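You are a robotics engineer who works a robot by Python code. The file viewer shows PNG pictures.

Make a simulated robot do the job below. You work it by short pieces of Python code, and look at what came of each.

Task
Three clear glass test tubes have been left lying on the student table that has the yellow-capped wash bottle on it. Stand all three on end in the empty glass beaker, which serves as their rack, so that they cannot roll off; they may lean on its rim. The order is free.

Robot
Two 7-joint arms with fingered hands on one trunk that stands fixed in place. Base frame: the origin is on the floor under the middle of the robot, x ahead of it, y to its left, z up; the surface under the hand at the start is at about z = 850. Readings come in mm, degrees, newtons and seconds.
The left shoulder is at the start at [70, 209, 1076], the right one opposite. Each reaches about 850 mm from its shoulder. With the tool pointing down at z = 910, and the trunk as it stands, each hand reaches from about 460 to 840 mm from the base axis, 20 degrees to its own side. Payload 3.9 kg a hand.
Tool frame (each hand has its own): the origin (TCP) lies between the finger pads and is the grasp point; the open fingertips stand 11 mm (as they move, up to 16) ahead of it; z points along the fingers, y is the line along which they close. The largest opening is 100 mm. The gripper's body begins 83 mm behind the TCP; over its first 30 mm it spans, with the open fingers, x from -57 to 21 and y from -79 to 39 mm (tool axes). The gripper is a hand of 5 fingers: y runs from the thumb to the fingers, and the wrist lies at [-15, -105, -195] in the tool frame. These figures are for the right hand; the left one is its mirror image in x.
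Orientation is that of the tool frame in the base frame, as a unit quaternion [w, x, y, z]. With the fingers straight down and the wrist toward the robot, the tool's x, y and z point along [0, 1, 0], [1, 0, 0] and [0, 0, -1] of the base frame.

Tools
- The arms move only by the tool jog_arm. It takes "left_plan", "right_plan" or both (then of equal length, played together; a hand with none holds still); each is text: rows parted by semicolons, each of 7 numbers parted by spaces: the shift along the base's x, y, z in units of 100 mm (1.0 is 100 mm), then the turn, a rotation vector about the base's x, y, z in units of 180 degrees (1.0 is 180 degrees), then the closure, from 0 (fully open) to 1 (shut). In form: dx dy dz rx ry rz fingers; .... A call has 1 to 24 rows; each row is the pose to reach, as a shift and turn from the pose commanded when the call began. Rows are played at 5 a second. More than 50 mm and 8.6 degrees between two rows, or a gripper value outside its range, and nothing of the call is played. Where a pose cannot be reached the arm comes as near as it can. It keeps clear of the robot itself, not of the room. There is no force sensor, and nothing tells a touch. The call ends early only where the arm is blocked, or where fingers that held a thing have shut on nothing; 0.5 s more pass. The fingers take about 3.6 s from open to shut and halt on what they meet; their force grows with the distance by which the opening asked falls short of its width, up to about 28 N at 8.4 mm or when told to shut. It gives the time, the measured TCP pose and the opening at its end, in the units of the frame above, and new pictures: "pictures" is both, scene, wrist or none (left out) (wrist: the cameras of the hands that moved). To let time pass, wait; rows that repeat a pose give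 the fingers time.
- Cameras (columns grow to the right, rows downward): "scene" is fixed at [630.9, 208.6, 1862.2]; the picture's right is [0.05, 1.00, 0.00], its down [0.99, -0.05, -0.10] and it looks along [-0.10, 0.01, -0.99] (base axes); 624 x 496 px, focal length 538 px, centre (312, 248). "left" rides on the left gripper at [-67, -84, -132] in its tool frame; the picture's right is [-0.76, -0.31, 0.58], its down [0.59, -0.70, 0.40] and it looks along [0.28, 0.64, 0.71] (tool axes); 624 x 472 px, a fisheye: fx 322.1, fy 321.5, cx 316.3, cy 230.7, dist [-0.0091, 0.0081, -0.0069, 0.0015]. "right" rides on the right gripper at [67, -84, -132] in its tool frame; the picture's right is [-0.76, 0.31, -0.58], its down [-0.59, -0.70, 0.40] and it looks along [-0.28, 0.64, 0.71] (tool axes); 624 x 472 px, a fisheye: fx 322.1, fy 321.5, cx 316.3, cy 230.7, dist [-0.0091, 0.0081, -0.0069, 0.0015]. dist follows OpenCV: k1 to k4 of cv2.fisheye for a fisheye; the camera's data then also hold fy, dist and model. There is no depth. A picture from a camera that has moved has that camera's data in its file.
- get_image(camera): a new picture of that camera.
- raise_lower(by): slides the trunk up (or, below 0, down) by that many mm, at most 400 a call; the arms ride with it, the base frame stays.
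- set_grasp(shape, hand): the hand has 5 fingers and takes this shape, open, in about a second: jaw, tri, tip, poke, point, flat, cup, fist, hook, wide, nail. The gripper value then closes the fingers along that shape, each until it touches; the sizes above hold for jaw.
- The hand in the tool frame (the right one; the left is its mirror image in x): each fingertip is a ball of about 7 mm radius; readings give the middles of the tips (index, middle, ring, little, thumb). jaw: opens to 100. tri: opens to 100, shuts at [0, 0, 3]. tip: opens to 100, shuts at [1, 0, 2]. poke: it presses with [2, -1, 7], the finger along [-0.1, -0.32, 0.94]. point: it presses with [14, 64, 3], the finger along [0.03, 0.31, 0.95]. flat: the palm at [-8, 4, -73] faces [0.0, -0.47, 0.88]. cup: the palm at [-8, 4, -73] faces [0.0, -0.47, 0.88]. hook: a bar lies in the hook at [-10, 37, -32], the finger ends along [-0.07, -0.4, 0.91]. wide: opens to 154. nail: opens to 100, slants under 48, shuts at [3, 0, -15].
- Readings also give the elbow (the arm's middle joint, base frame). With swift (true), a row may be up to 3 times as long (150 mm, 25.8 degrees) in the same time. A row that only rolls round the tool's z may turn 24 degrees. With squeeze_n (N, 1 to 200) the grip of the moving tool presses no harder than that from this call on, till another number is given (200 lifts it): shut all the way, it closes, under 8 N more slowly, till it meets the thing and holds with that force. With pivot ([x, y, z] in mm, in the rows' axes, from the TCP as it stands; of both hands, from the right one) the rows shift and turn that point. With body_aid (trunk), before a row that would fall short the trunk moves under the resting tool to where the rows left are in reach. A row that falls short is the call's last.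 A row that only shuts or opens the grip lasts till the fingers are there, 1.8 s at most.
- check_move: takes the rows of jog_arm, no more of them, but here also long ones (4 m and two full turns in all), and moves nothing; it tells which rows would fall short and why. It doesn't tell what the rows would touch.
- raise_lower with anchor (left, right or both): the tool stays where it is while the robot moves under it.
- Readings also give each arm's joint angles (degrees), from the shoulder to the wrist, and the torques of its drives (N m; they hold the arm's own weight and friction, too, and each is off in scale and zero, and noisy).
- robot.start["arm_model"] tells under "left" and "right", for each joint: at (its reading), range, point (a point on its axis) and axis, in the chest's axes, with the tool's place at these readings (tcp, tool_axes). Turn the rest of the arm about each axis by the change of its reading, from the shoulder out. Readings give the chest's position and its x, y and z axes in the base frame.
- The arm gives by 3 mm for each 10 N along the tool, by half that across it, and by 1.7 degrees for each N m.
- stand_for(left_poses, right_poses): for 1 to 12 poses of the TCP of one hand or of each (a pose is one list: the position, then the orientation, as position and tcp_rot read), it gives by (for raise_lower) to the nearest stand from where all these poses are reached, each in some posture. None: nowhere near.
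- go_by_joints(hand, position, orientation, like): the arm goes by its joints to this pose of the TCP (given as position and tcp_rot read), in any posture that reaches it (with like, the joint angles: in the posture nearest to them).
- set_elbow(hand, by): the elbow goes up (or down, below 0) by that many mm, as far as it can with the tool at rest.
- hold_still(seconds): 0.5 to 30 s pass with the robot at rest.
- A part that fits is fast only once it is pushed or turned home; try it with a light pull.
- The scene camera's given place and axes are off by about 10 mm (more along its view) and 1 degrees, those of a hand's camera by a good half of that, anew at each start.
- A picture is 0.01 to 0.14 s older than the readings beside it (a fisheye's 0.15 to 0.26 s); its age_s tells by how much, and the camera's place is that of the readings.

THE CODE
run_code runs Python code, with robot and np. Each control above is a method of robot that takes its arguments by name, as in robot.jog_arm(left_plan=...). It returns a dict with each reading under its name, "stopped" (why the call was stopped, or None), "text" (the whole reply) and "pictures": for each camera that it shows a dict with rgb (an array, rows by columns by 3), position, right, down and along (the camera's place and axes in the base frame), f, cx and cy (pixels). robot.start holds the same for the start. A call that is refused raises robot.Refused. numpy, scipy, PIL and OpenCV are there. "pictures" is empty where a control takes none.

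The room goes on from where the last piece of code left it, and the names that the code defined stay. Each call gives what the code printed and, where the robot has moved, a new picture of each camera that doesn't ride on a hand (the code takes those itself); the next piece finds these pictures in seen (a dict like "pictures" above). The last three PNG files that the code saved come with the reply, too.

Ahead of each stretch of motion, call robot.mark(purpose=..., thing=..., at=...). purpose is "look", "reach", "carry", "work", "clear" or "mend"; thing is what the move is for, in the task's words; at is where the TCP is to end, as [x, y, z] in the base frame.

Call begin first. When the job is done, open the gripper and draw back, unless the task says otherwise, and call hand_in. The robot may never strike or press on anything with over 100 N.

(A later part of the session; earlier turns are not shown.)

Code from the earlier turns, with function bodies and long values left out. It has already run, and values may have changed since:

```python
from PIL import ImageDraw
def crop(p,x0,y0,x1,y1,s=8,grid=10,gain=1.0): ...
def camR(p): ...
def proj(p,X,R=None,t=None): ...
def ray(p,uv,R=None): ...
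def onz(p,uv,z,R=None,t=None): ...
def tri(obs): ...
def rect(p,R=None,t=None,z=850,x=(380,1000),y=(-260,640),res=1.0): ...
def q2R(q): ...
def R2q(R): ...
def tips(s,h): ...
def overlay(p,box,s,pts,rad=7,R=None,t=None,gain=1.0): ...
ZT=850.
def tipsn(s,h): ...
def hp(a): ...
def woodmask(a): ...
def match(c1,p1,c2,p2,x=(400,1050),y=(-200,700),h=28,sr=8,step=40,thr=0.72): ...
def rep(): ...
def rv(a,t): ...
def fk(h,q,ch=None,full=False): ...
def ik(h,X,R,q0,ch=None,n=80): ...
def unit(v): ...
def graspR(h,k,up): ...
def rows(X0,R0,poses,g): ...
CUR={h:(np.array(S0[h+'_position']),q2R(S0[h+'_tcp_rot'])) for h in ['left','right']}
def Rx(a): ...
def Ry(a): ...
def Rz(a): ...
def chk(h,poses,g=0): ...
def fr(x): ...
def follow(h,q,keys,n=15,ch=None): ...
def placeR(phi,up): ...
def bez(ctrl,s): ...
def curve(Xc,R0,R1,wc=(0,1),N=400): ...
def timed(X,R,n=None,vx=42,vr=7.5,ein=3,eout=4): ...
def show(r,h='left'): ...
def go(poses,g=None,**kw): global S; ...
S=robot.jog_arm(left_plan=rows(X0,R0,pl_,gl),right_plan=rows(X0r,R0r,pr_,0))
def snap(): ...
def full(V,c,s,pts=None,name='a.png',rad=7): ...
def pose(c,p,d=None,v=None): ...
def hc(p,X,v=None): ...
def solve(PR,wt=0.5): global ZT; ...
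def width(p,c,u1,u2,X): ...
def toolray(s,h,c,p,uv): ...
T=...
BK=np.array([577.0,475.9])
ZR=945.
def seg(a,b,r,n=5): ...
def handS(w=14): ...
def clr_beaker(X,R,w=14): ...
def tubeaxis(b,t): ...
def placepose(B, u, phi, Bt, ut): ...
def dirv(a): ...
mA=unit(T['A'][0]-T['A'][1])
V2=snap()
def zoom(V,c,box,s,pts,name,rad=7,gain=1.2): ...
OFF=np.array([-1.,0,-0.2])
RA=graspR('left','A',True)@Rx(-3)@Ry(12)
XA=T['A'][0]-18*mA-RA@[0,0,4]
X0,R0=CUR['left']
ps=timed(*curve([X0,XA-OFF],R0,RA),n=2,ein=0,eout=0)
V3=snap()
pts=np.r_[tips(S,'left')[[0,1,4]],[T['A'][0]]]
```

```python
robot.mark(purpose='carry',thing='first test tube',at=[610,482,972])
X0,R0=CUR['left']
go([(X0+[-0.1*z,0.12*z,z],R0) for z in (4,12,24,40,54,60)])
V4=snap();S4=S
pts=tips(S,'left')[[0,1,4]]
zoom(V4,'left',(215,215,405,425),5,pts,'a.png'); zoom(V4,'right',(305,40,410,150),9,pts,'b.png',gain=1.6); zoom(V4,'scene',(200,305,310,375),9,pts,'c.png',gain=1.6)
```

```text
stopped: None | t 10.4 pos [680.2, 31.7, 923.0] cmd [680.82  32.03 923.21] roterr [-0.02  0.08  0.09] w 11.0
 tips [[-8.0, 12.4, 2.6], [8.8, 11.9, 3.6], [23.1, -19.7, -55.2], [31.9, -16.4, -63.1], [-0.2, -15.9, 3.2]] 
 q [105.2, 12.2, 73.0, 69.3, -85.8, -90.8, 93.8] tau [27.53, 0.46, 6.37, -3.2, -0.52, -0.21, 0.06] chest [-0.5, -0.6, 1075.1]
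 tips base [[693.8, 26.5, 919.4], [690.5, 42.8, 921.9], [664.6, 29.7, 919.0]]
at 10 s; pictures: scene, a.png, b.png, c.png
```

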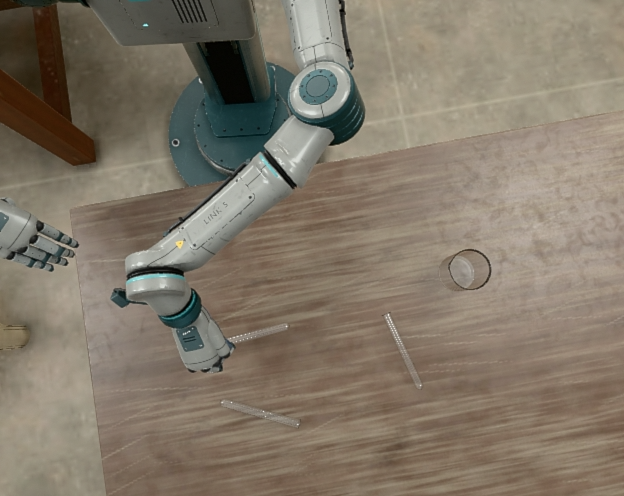

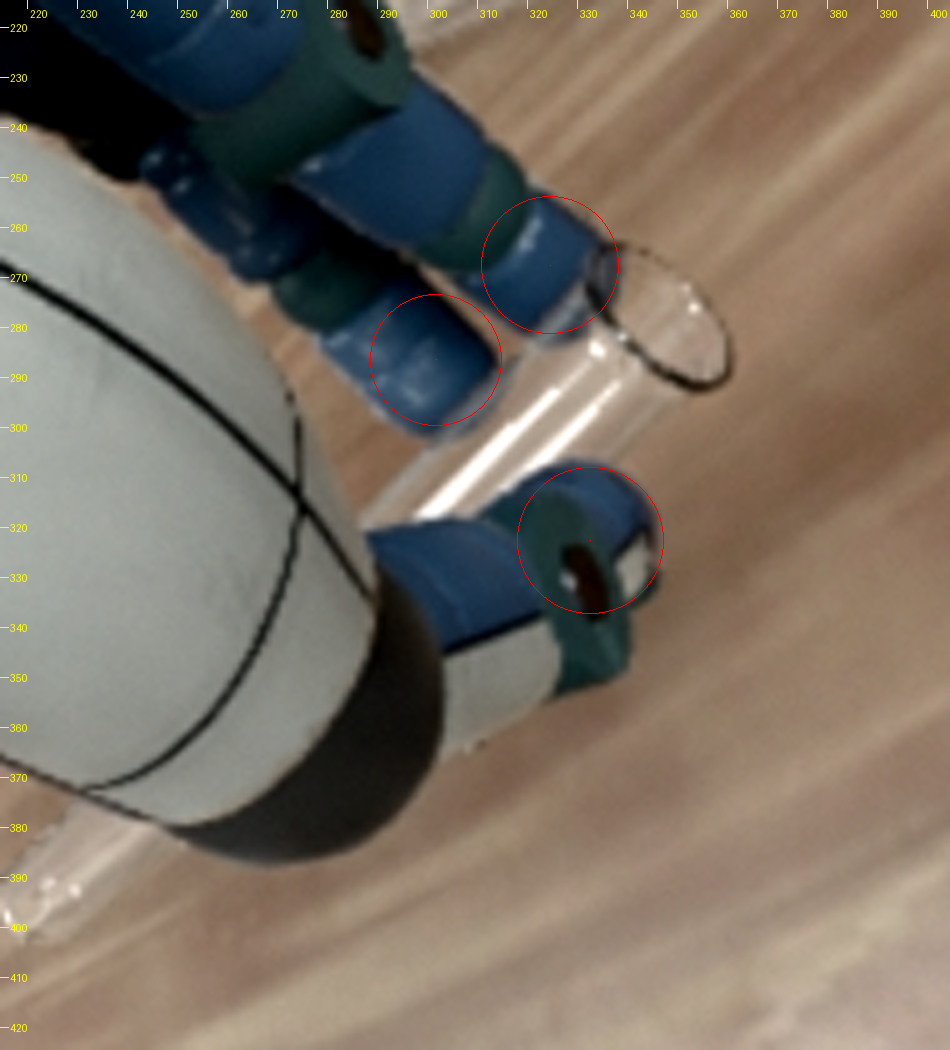

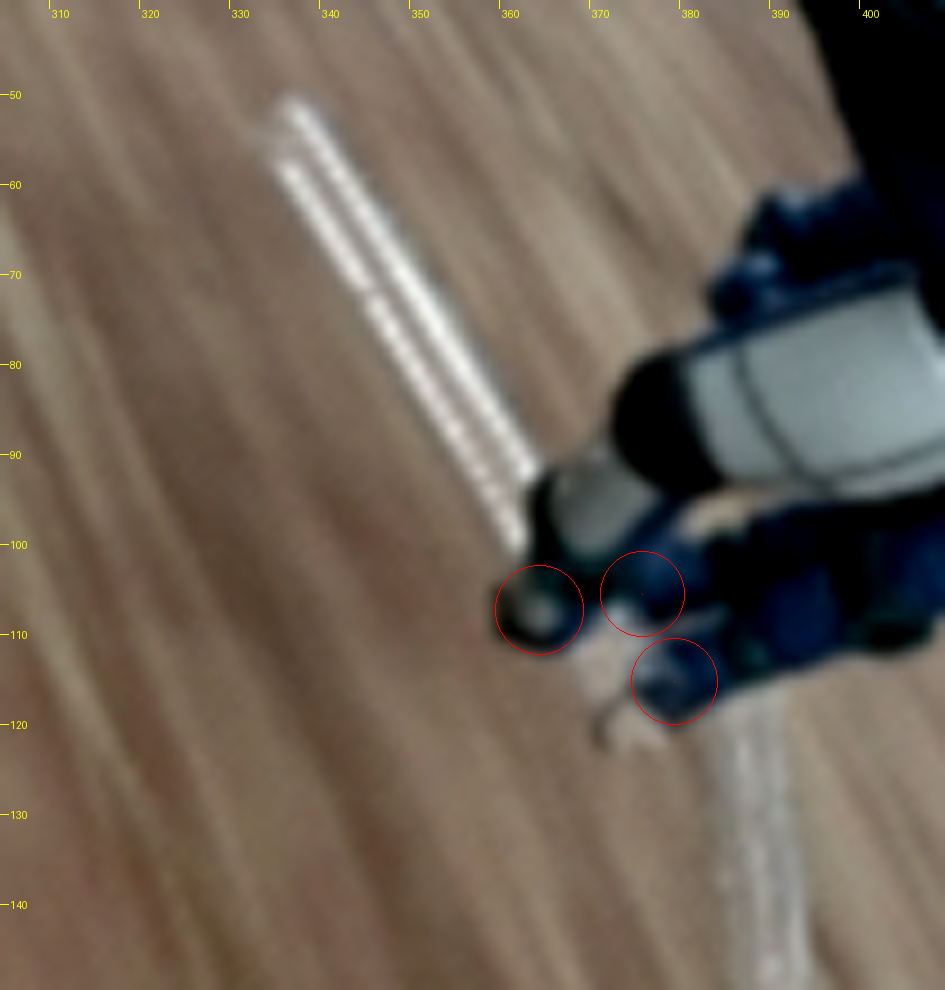

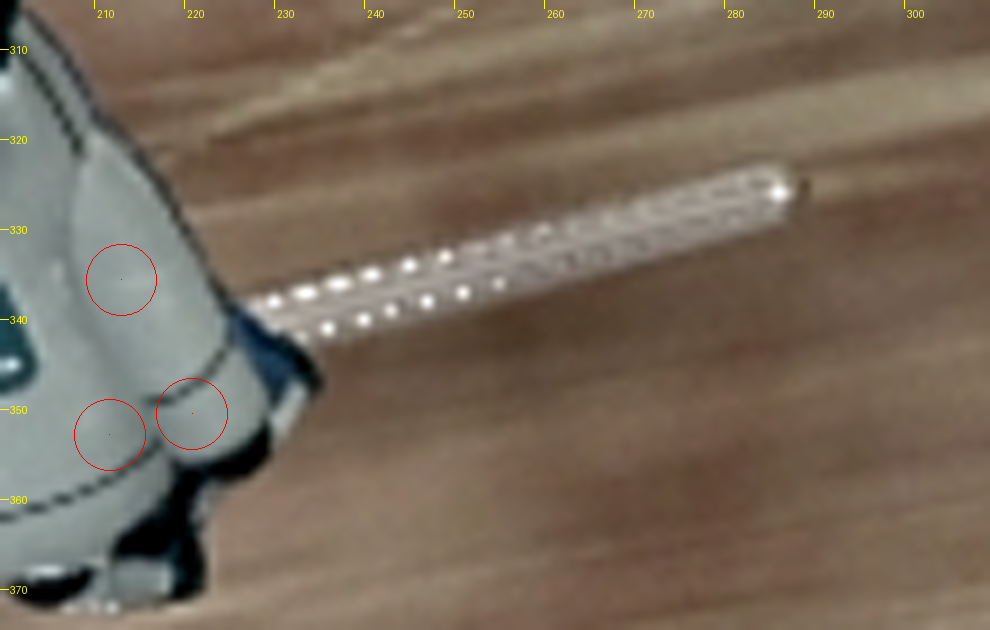

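```python
def triV(V,o): return tri([(pose(c,V[c])[1],ray(V[c],o[c],pose(c,V[c])[0])) for c in o])
def est(s):
    return (np.array(s['left_position'])+CUR['left'][0]+OFF)/2, CUR['left'][1]
def intool(s,X):
    x,R=est(s); return (X-x)@R
b,e=triV(V4,{'scene':(288.5,325.4),'right':(334.3,52)}); m,e2=triV(V4,{'left':(346.3,277.5),'right':(375,119.3)})
print(b,e,m,e2,np.linalg.norm(b-m),proj(V4['left'],b,*pose('left',V4['left'])))
bt,mt=intool(S4,b),intool(S4,m); ut=unit(mt-bt); Bt=bt+7*ut; print(bt,mt,ut)
crop(V4['left'],190,360,270,425,10,gain=2).save('a.png')
psi=10; phi=-65
Bf,uf=tubeaxis(dirv(psi)*-19,dirv(psi)*22.5)
XF,RF=placepose(Bf,uf,phi,Bt,ut); print('final',XF,clr_beaker(XF,RF,24))
Bh=np.r_[BK,ZR+7+18]; uh=unit(np.r_[dirv(psi)*0.15,1]); XH,RH=placepose(Bh,uh,phi,Bt,ut); print('hover',XH)
X0,R0=CUR['left']
ps=timed(*curve([X0,X0+[-20,60,130],XH+[10,-90,60],XH],R0,RH,(0,0.3,0.95,1)),vx=38,vr=7)
print(len(ps)); 
for X,R in ps: B=X+R@bt; print(X.round(),B.round(),round(np.linalg.norm(B[:2]-BK)))
print(chk('left',ps+[(XF,RF)],1)['text'])
```

```text
[653.75 161.36 912.76] [np.float64(1.1551093959093148), np.float64(1.1551093959092982)] [683.77  17.19 915.96] [np.float64(0.1596898347245756), np.float64(0.1596898347245615)] 147.29537588303697 [[221.37 396.35]]
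[127.06  -6.24  37.16] [-16.23   1.06   3.82] [-0.97  0.05 -0.23]
final [609.37 488.74 973.96] (np.float64(10.733383167500811), array([ 8.6, 19. ,  4. ]), np.float64(83.5432563688505))
hover [ 591.98  485.74 1094.25]
18
[680.  36. 931.] [653. 165. 917.] 320
[677.  45. 946.] [649. 173. 924.] 311
[673.  61. 966.] [643. 186. 933.] 297
[667.  86. 990.] [636. 206. 942.] 277
[ 660.  113. 1011.] [629. 226. 949.] 255
[ 654.  142. 1030.] [623. 246. 955.] 234
[ 648.  173. 1048.] [616. 267. 960.] 212
[ 641.  205. 1063.] [610. 289. 965.] 190
[ 634.  239. 1077.] [605. 310. 969.] 168
[ 628.  273. 1089.] [599. 331. 973.] 146
[ 621.  308. 1098.] [595. 353. 977.] 124
[ 615.  344. 1106.] [590. 375. 980.] 101
[ 608.  379. 1111.] [586. 398. 981.] 78
[ 602.  416. 1112.] [582. 423. 981.] 53
[ 598.  445. 1109.] [580. 443. 978.] 33
[ 594.  466. 1104.] [578. 459. 973.] 17
[ 593.  479. 1098.] [577. 470. 967.] 6
[ 592.  486. 1094.] [576. 476. 963.] 1
every row is in reach
left fingertips at the last pose, as now bent (base frame): [[624.0, 490.0, 975.0], [616.0, 492.0, 960.0], [565.0, 533.0, 979.0], [560.0, 543.0, 973.0], [598.0, 480.0, 978.0]]
at 10 s; pictures: scene, a.png
```

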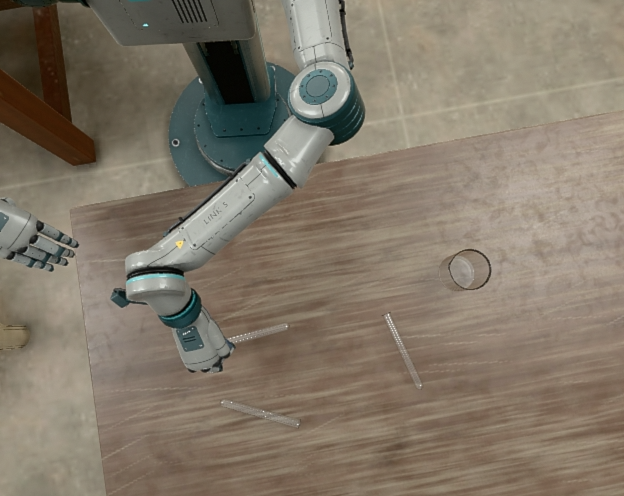

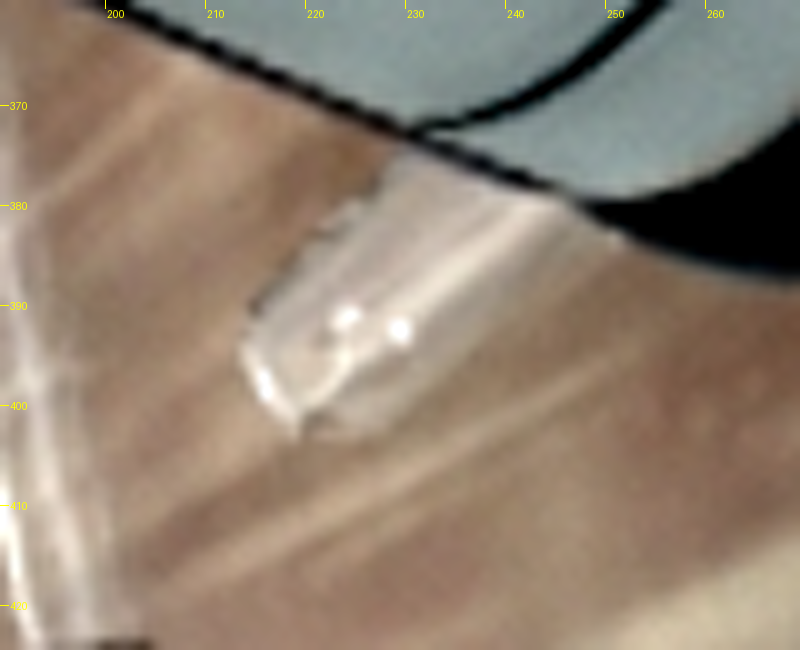

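```python
go(ps)
V5=snap();S5=S
def ring(z,r,c=None): 
    c=BK if c is None else c
    return np.array([np.r_[c+r*dirv(a),z] for a in range(0,360,10)])
def draw(V,c,box,s,name,segs=(),gain=1.4):
    p=V[c]; im=crop(p,*box,s,gain=gain); d=ImageDraw.Draw(im); R,t=pose(c,p)
    def px(X): return (proj(p,X,R,t)-[max(0,box[0]),max(0,box[1])]+0.5)*s
    for x,y in px(np.r_[ring(ZR,34.3),ring(ZT+1,32.5)]): d.ellipse([x-1,y-1,x+1,y+1],fill=(255,0,0))
    for a,b in segs:
        for x,y in px(np.linspace(a,b,16)): d.ellipse([x-1,y-1,x+1,y+1],fill=(0,255,0))
    im.save(name)
x,R=est(S); sg=[(x+R@mt,x+R@bt)]
draw(V5,'left',(130,240,380,472),4,'a.png',sg); draw(V5,'scene',(420,215,560,325),8,'b.png',sg)
```

```text
stopped: None | t 14.3 pos [590.4, 486.6, 1093.2] cmd [ 591.98  485.74 1094.25] roterr [-0.04 -0.1  -0.17] w 11.0
 tips [[-8.0, 12.4, 2.6], [8.8, 11.9, 3.6], [23.1, -19.7, -55.2], [31.9, -16.4, -63.1], [-0.2, -15.9, 3.2]] 
 q [103.7, 88.0, 86.5, 71.7, -15.5, -60.1, 37.7] tau [13.89, -3.46, 8.3, 0.86, 0.68, 0.58, -0.1] chest [-0.8, 1.4, 1075.6]
 tips base [[604.1, 487.8, 1099.1], [600.9, 490.1, 1082.7], [577.2, 477.2, 1094.0]]
at 14 s; pictures: scene, a.png, b.png
```

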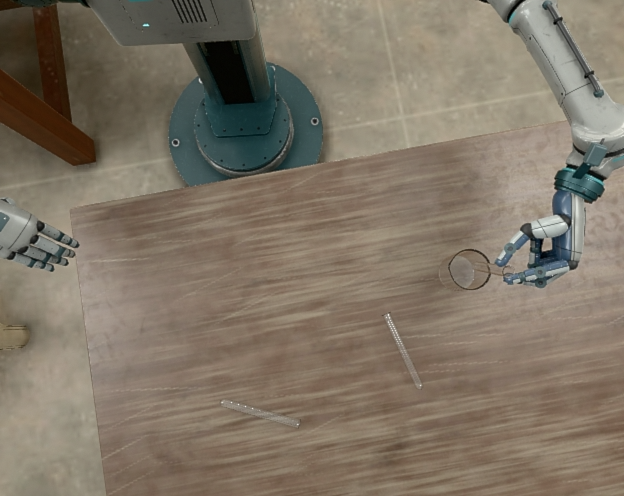

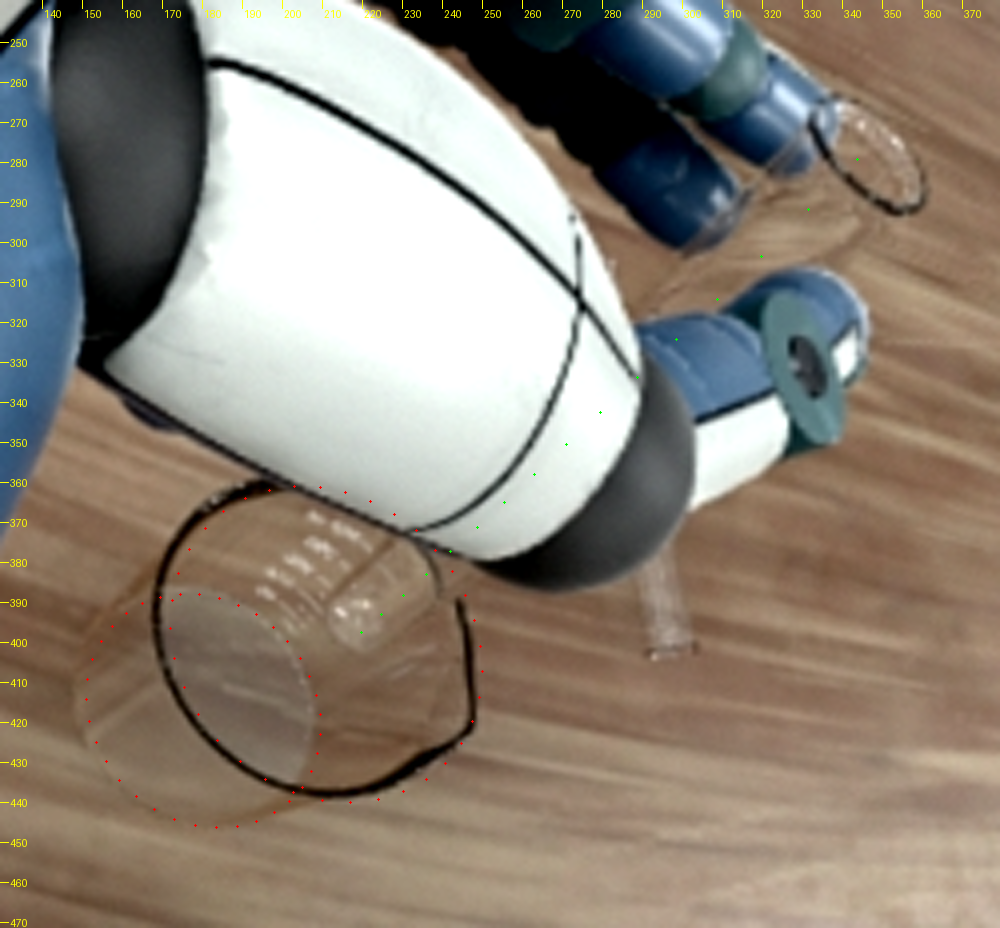

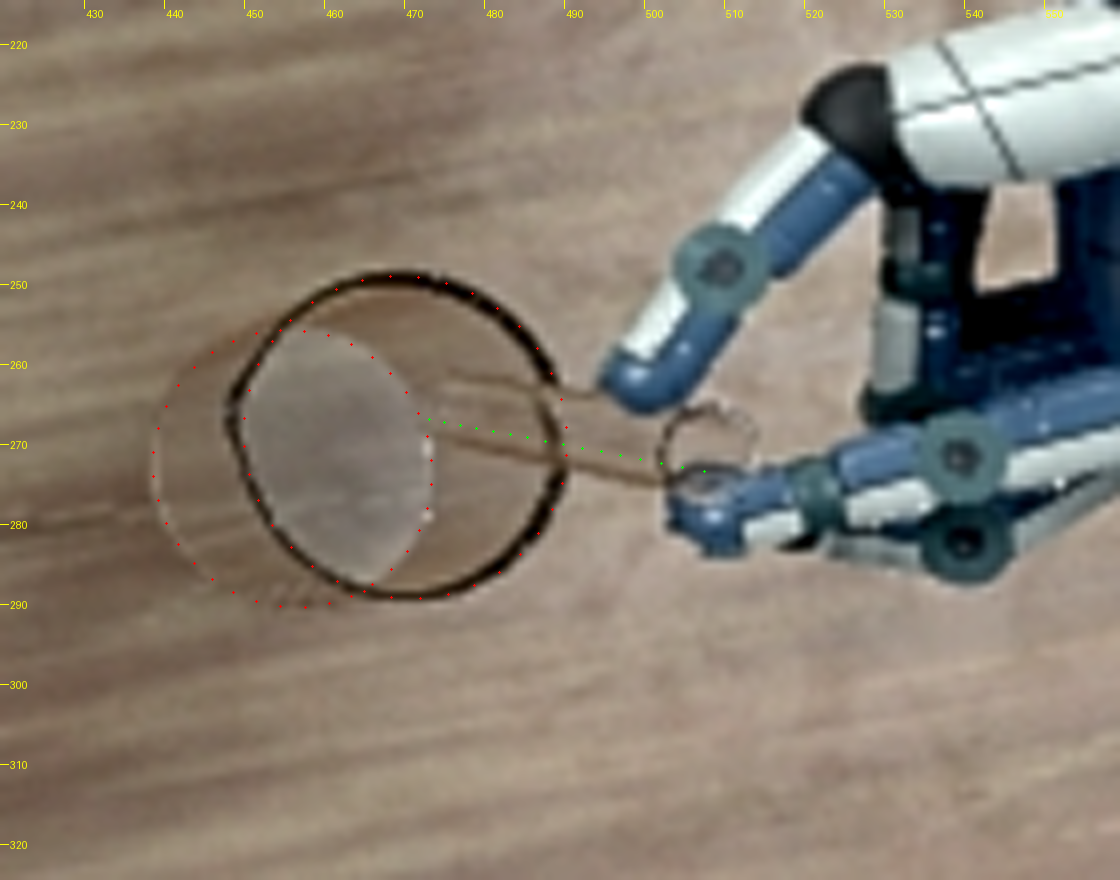

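```python
Bt=bt+5.5*ut
def insert(Bh,uh,Bf,uf,phi,Bt,ut,corr=np.zeros(3),pw=1.6,N=100):
    Xs=[];Rs=[]
    for s in np.linspace(0,1,N):
        B=Bh+(Bf-Bh)*np.array([s**pw,s**pw,s]); u=unit(uh+(uf-uh)*s)
        X,R=placepose(B,u,phi,Bt,ut); Xs.append(X+corr*min(1,3*s));Rs.append(R)
    return np.array(Xs),np.array(Rs)
Bf,uf=tubeaxis(dirv(psi)*-20,dirv(psi)*22); Bf[2]+=0.5
corr=np.array([3.,0,0.6])
ps=timed(*insert(Bh,uh,Bf,uf,phi,Bt,ut,corr),vx=17,vr=4,ein=1,eout=6)
for X,R in ps:
    B=X-corr+R@Bt;u=R@ut; print(X.round(1),(B-np.r_[BK,ZT]).round(1),((B+u*(ZR-B[2])/u[2])[:2]-BK).round(1),clr_beaker(X-corr,R)[0].round(1))
print(chk('left',ps,1)['text'][:60])
go(ps)
V6=snap();S6=S
x,R=est(S); sg=[(x+R@mt,x+R@bt)]
draw(V6,'left',(150,240,400,472),4,'a.png',sg); draw(V6,'scene',(420,225,540,325),8,'b.png',sg)
```

```text
[ 595.1  486.2 1088.1] [ -2.7  -0.  111.3] [-5.6 -0.6] 104.9
[ 600.2  486.9 1072.7] [-2.7 -0.3 96.7] [-3.3 -0.4] 90.8
[ 604.6  487.4 1057. ] [-3.5 -0.6 82.2] [-0.4 -0.1] 76.8
[ 607.2  487.9 1041. ] [-5.9 -1.  67.5] [2.  0.4] 63.1
[ 609.3  488.2 1024.9] [-8.8 -1.6 53. ] [5.4 1. ] 50.3
[ 610.7  488.5 1011. ] [-11.6  -2.1  40.6] [9.  1.6] 39.9
[611.6 488.6 999.4] [-14.2  -2.5  30.3] [12.6  2.2] 31.0
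[612.1 488.7 990.1] [-16.3  -2.9  22.2] [15.9  2.8] 23.4
[612.4 488.7 983.1] [-18.   -3.2  16.1] [18.6  3.3] 16.8
[612.5 488.8 978.5] [-19.1  -3.4  12. ] [20.4  3.6] 12.5
[612.6 488.8 976.2] [-19.7  -3.5  10. ] [21.4  3.8] 10.4
every row is in reach
left fingertips at the last pose, as n
stopped: None | t 16.8 pos [613.2, 488.1, 975.7] cmd [612.57 488.78 976.15] roterr [-0.18 -0.21 -0.15] w 11.0
 tips [[-8.0, 12.4, 2.6], [8.8, 11.9, 3.6], [23.1, -19.7, -55.2], [31.9, -16.4, -63.1], [1.0, -15.1, 2.8]] 
 q [98.2, 80.2, 77.9, 62.2, -14.1, -63.5, 43.7] tau [16.26, -1.81, 7.6, -0.72, 0.62, 0.48, -0.08] chest [-0.9, 1.3, 1075.6]
 tips base [[628.0, 489.8, 977.1], [619.9, 491.2, 962.4], [601.2, 479.4, 979.7]]
at 17 s; pictures: scene, a.png, b.png
```

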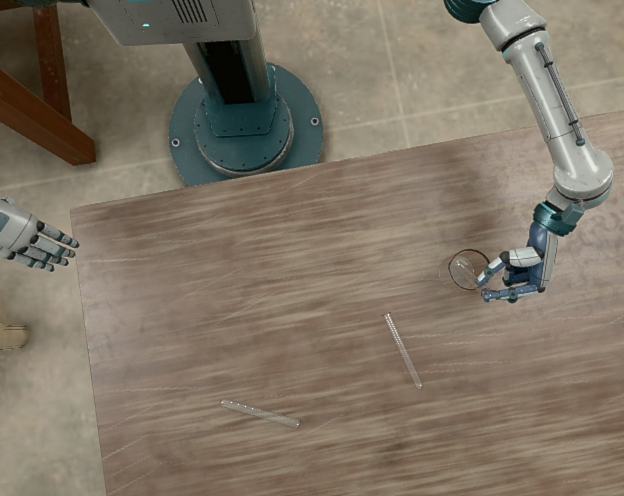

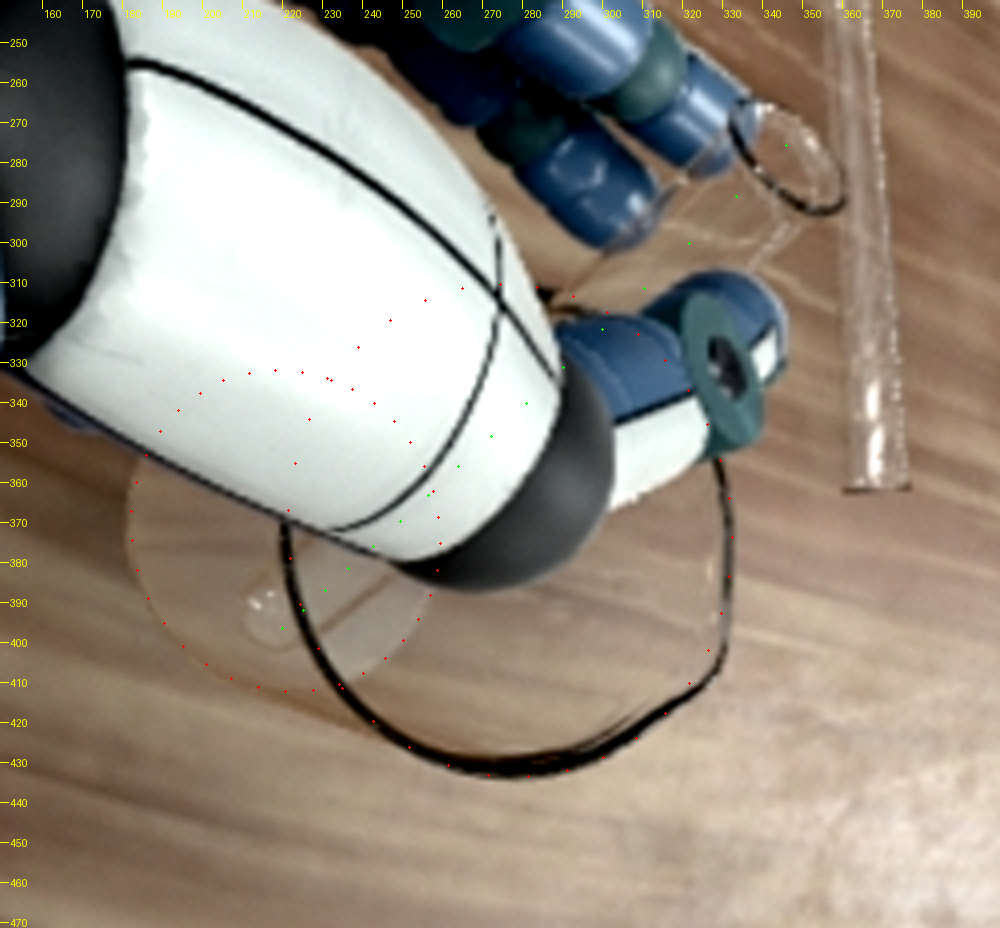

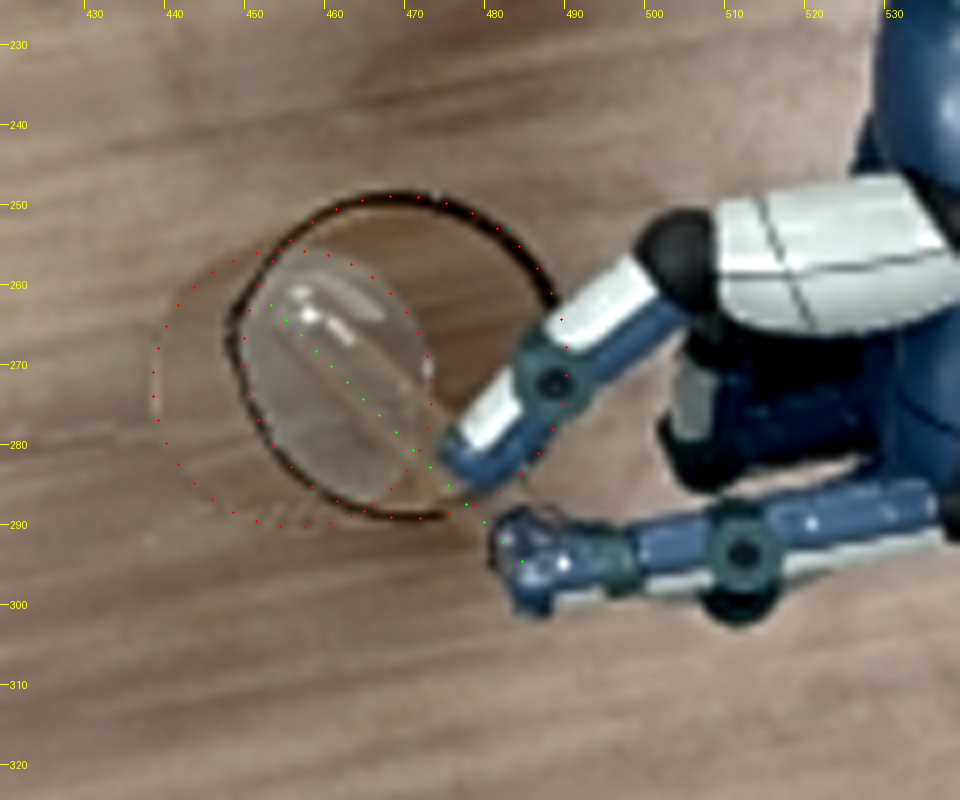

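```python
X0,R0=CUR['left']; X1=X0+[0.7,0,-1.5]
robot.mark(purpose='clear',thing='first test tube',at=[float(a) for a in X1])
go([(X1,R0),(X1,R0)],[1,0.70])
V7=snap();S7=S
x,R=est(S); sg=[(x+R@mt,x+R@bt)]
draw(V7,'left',(150,230,400,472),4,'a.png',sg); draw(V7,'scene',(420,225,540,325),8,'b.png',sg)
```

```text
stopped: None | t 18.5 pos [611.5, 488.1, 973.9] cmd [613.27 488.78 974.65] roterr [-0.08 -0.38 -0.14] w 30.0
 tips [[-7.7, 22.7, 4.8], [8.4, 21.4, 4.0], [23.1, -16.6, -42.3], [32.5, -16.2, -49.6], [0.5, -24.2, 2.7]] 
 q [98.1, 80.2, 77.9, 62.2, -14.0, -63.4, 43.5] tau [16.3, -1.72, 8.01, -0.32, 0.65, 0.44, -0.11] chest [-0.9, 1.2, 1075.6]
 tips base [[635.3, 492.2, 970.5], [626.4, 494.8, 957.2], [592.1, 475.6, 981.7]]
at 18 s; pictures: scene, a.png, b.png
```

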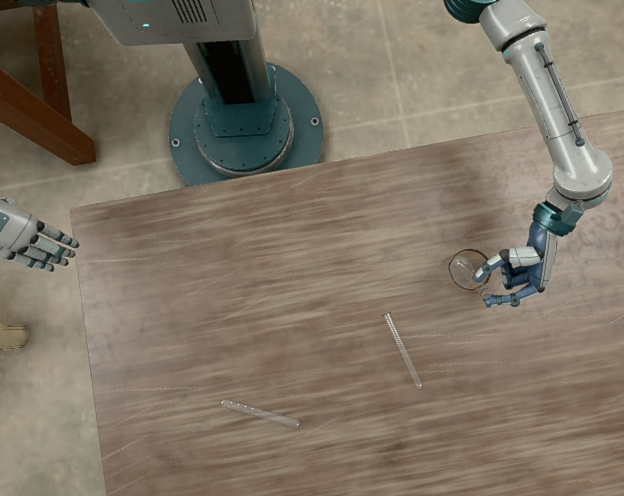

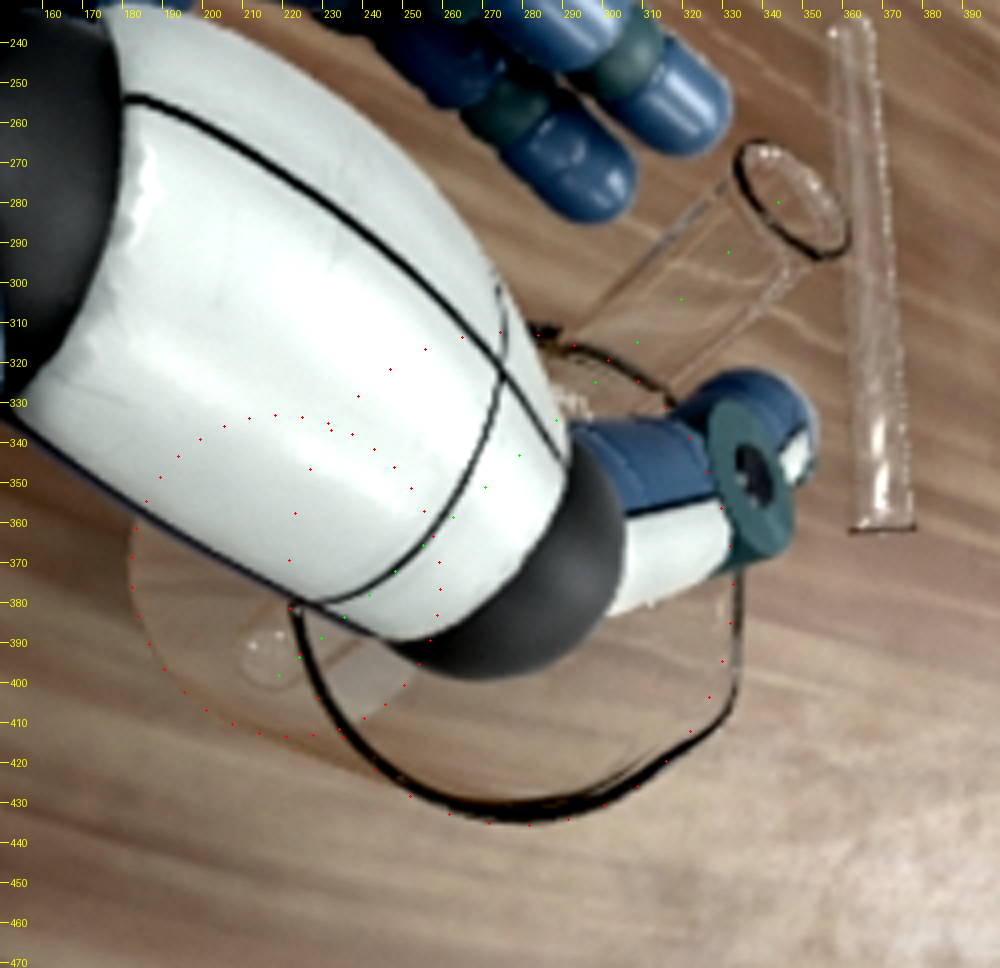

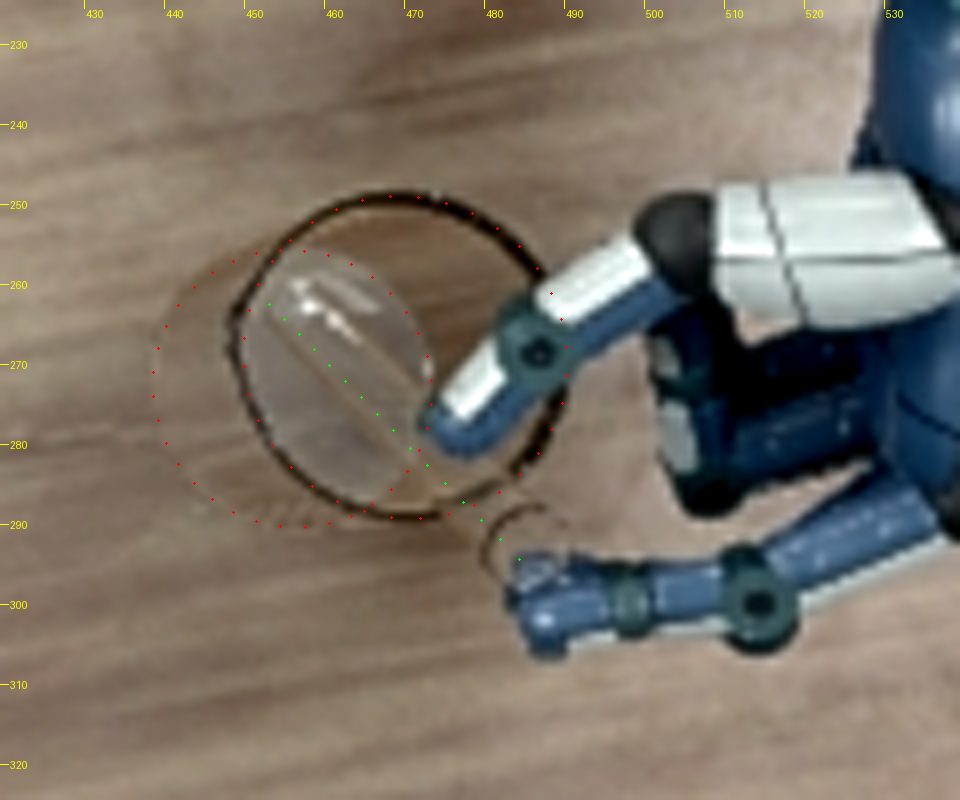

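```python
mA_,e=triV(V7,{'left':(347.3,279.3),'scene':(485.5,293.3)}); bA_,e2=triV(V7,{'left':(217.5,393.5),'scene':(456.3,262.3)})
print(mA_,e,bA_,e2,np.linalg.norm(mA_-bA_),bA_-np.r_[BK,ZT])
bA_=onz(V7['scene'],(456.3,262.3),ZT+9.5,*pose('scene',V7['scene'])); print(bA_-np.r_[BK,ZT],np.linalg.norm(mA_-bA_))
IN=[(bA_,mA_)]
def dseg(p,a,b):
    u=b-a; s=np.clip((p-a)@u/(u@u),0,1); return np.linalg.norm(p-a-s[:,None]*u,axis=1)
def clr_t(X,R,w=14):
    H=handS(w); p=X+H[:,:3]@R.T
    return min((dseg(p,a,b)-H[:,3]-7.5).min() for a,b in IN)
def grasp(k,up,ax,ay,d=18,gap=0.):
    R=graspR('left',k,up)@Rx(ax)@Ry(ay); m=unit(T[k][0]-T[k][1])
    X=T[k][0]-d*m-R@[0,0,4]; X[2]=ZT+7.0+gap-min((R@[-8.5,15,4.2])[2],(R@[8.6,15,4.2])[2],(R@[0,-17,3.2])[2])
    return X,R
XC,RC=grasp('C',True,-3,12,19); XCp=XC+[0,0,35]
X0,R0=CUR['left']; uA=unit(mA_-bA_)
X1=X0+uA*40-R0[:,2]*10
c1=curve([X0,X1],R0,R0,N=40); c2=curve([X1,X1+unit(X1-X0)*55,XCp+[5,0,130],XCp],R0,RC,(0,0,0.9,1))
ps=timed(np.r_[c1[0],c2[0][1:]],np.r_[c1[1],c2[1][1:]],vx=30,vr=8,ein=3,eout=2)
print(len(ps))
for X,R in ps+[(XC,RC)]: print(X.round(),round(clr_beaker(X,R,30)[0],1),round(clr_t(X,R,30),1),round(clr_beaker(X,R,30)[2],1))
print(chk('left',ps[1::2]+[(XC,RC)],.7)['text'][:300])
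```

```text
[620.24 483.85 990.37] [np.float64(0.22389524409749967), np.float64(0.22389524409714706)] [558.69 476.2  860.21] [np.float64(1.1852897952278767), np.float64(1.1852897952278763)] 144.18766421626583 [-18.31   0.3    9.28]
[-19.45  -0.05   9.5 ] 144.49696306159072
21
[616. 491. 981.] 19.2 4.0 91.1
[621. 495. 995.] 33.2 5.3 104.6
[ 628.  500. 1015.] 53.5 18.3 125.0
[ 636.  495. 1031.] 69.5 29.3 143.7
[ 640.  486. 1034.] 75.0 32.2 152.0
[ 643.  476. 1035.] 78.8 33.2 158.3
[ 645.  466. 1035.] 80.9 34.2 163.5
[ 648.  456. 1033.] 78.4 35.2 165.4
[ 650.  446. 1030.] 75.7 36.0 164.2
[ 652.  435. 1027.] 73.0 36.8 162.0
[ 654.  425. 1022.] 70.7 39.1 156.9
[ 655.  415. 1017.] 68.8 39.3 150.5
[ 657.  404. 1010.] 67.8 40.7 143.3
[ 658.  394. 1002.] 67.6 43.6 135.3
[659. 384. 993.] 67.6 47.9 126.2
[660. 374. 982.] 64.5 53.7 115.6
[661. 365. 969.] 62.0 61.0 102.8
[662. 356. 952.] 60.2 60.1 86.6
[662. 348. 928.] 60.0 49.0 63.2
[662. 345. 908.] 61.5 38.8 44.2
[661. 345. 898.] 61.2 33.3 34.4
[661. 345. 863.] 29.1 14.8 -0.6
every row is in reach
left fingertips at the last pose, as now bent (base frame): [[662.0, 322.0, 858.0], [677.0, 327.0, 862.0], [667.0, 368.0, 908.0], [675.0, 370.0, 917.0], [654.0, 366.0, 858.0]]
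at 18 s; pictures: scene
```

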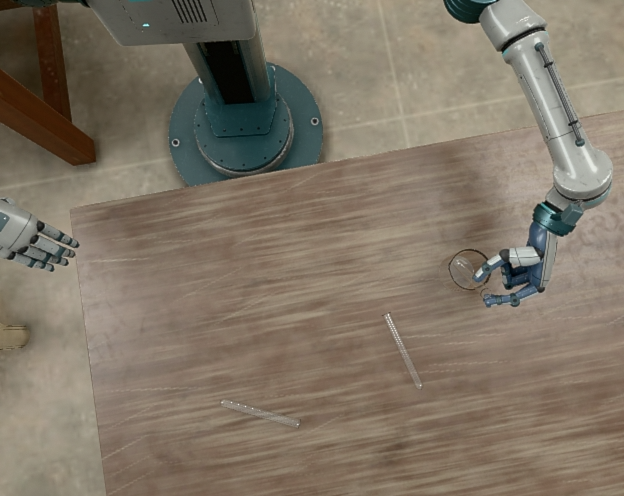

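```python
robot.mark(purpose='reach',thing='second test tube',at=[float(a) for a in XC])
go(ps,0.70)
V8=snap();S8=S
print(fk('left',S['left_joint angles'],np.array(S['chest position']))[0])
pts=np.r_[tips(S,'left')[[0,1,4]],[T['C'][0]]]
zoom(V8,'left',(270,215,430,375),6,pts,'a.png'); zoom(V8,'right',(270,0,400,70),8,pts,'b.png'); full(V8,'left',2,pts,'c.png')
```

```text
stopped: None | t 23.2 pos [660.8, 345.7, 897.1] cmd [661.34 344.68 898.01] roterr [-0.07 -0.08 -0.4 ] w 30.0
 tips [[-7.7, 22.7, 4.8], [8.4, 21.4, 4.0], [23.0, -16.8, -40.8], [32.7, -15.9, -49.7], [0.5, -24.2, 2.7]] 
 q [90.8, 55.1, 90.7, 57.3, -32.6, -79.9, -55.2] tau [23.45, -0.2, 7.62, 0.17, 0.66, 0.35, -0.02] chest [0.3, 0.8, 1075.3]
 tips base [[662.6, 321.9, 892.0], [676.7, 328.7, 896.1], [653.5, 368.6, 893.3]]
[661.72 346.24 898.49]
at 23 s; pictures: scene, a.png, b.png, c.png
```

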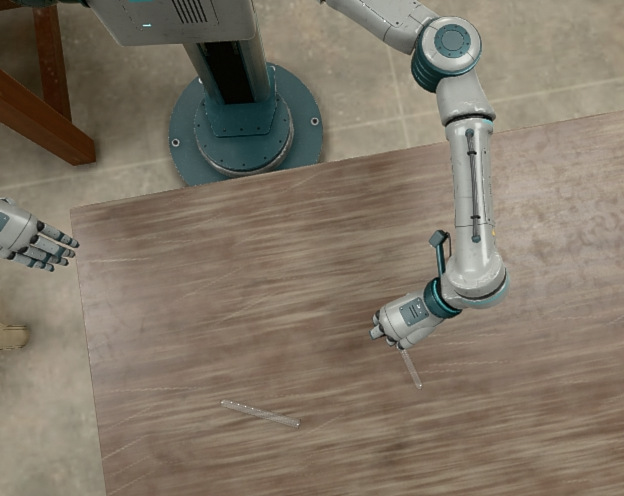

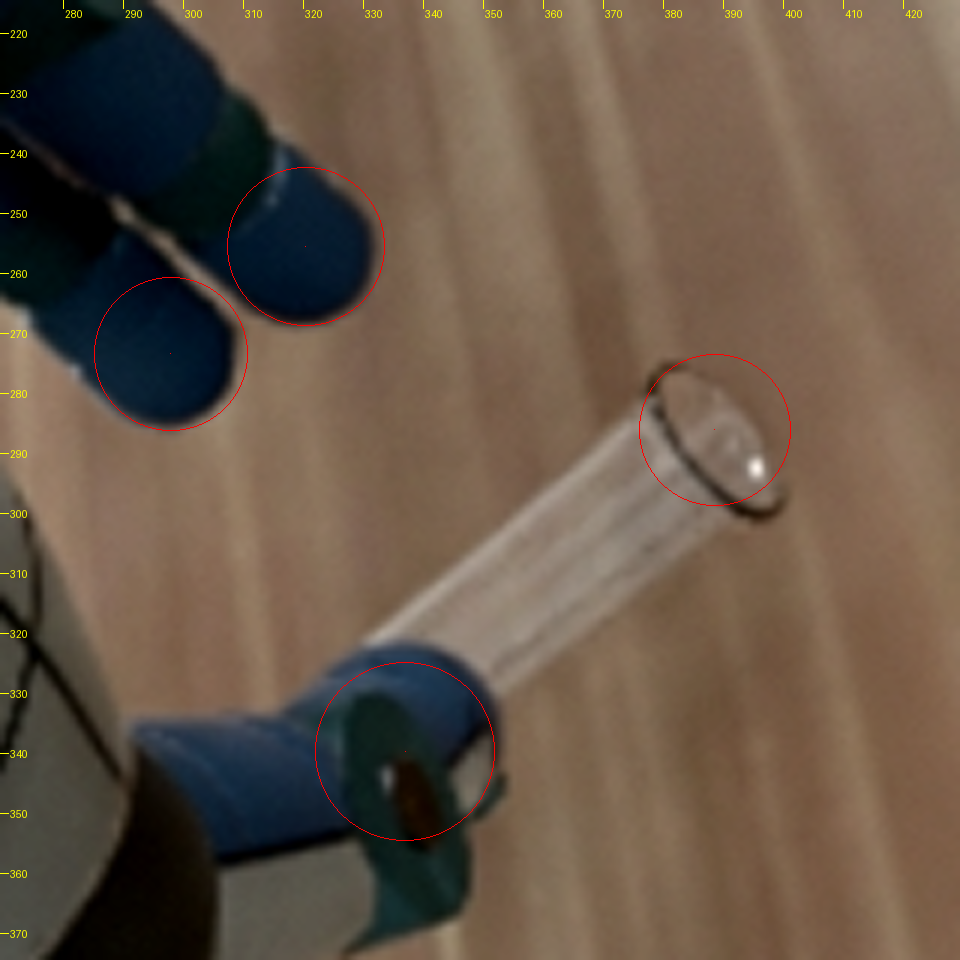

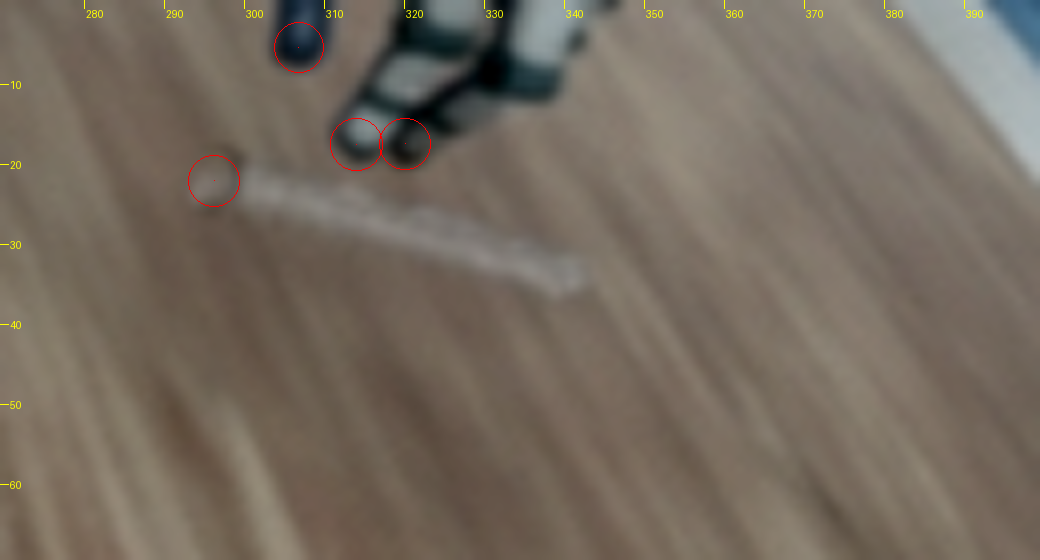

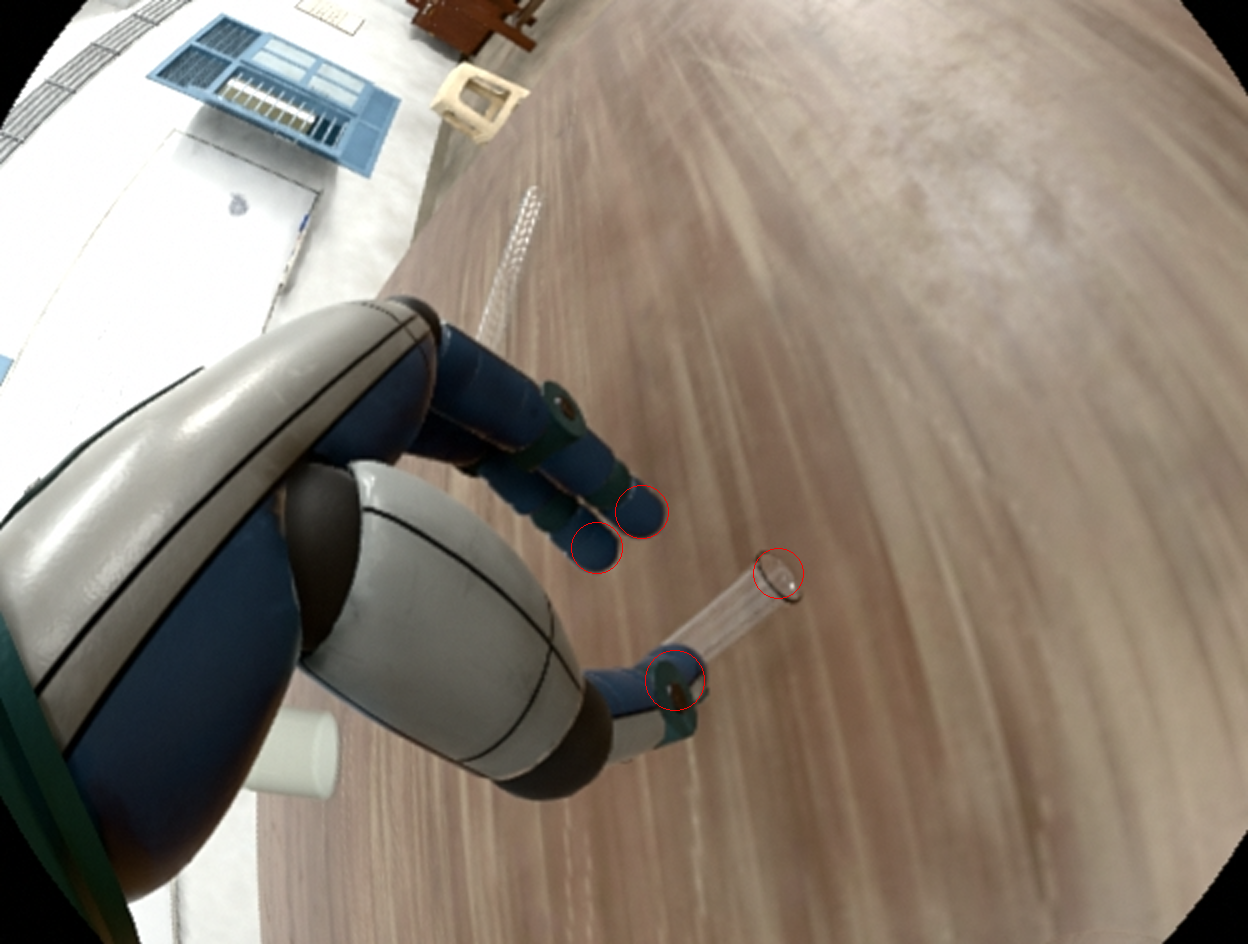

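```python
OFF=np.array([-0.3,0.7,-0.2])
X0,R0=CUR['left']
ps=timed(*curve([X0,XC+[0.2,0,0.2]],R0,RC),n=5,ein=1,eout=3)
go(ps+[ps[-1]],[0.7,0.7,0.7,0.73,0.76,1.0],squeeze_n=8)
V9=snap();S9=S
pts=np.r_[tips(S,'left')[[0,1,4]],[T['C'][0]]]
zoom(V9,'left',(195,225,385,425),5,pts,'a.png'); zoom(V9,'right',(270,0,400,70),8,pts,'b.png')
```

```text
stopped: None | t 25.9 pos [661.9, 344.6, 863.7] cmd [661.54 344.68 863.21] roterr [-0.1   0.03 -0.29] w 14.8
 tips [[-8.2, 14.4, 2.6], [10.1, 12.4, 3.2], [23.3, -18.0, -46.6], [32.0, -16.9, -56.5], [-0.1, -14.1, 3.1]] 
 q [85.5, 54.8, 93.3, 57.1, -34.6, -76.7, -58.3] tau [22.32, -0.57, 6.44, 0.93, 0.56, 0.31, 0.01] chest [-0.4, -0.1, 1075.7]
 tips base [[659.9, 328.3, 860.2], [676.1, 336.6, 863.3], [657.6, 357.8, 859.9]]
at 26 s; pictures: scene, a.png, b.png
```

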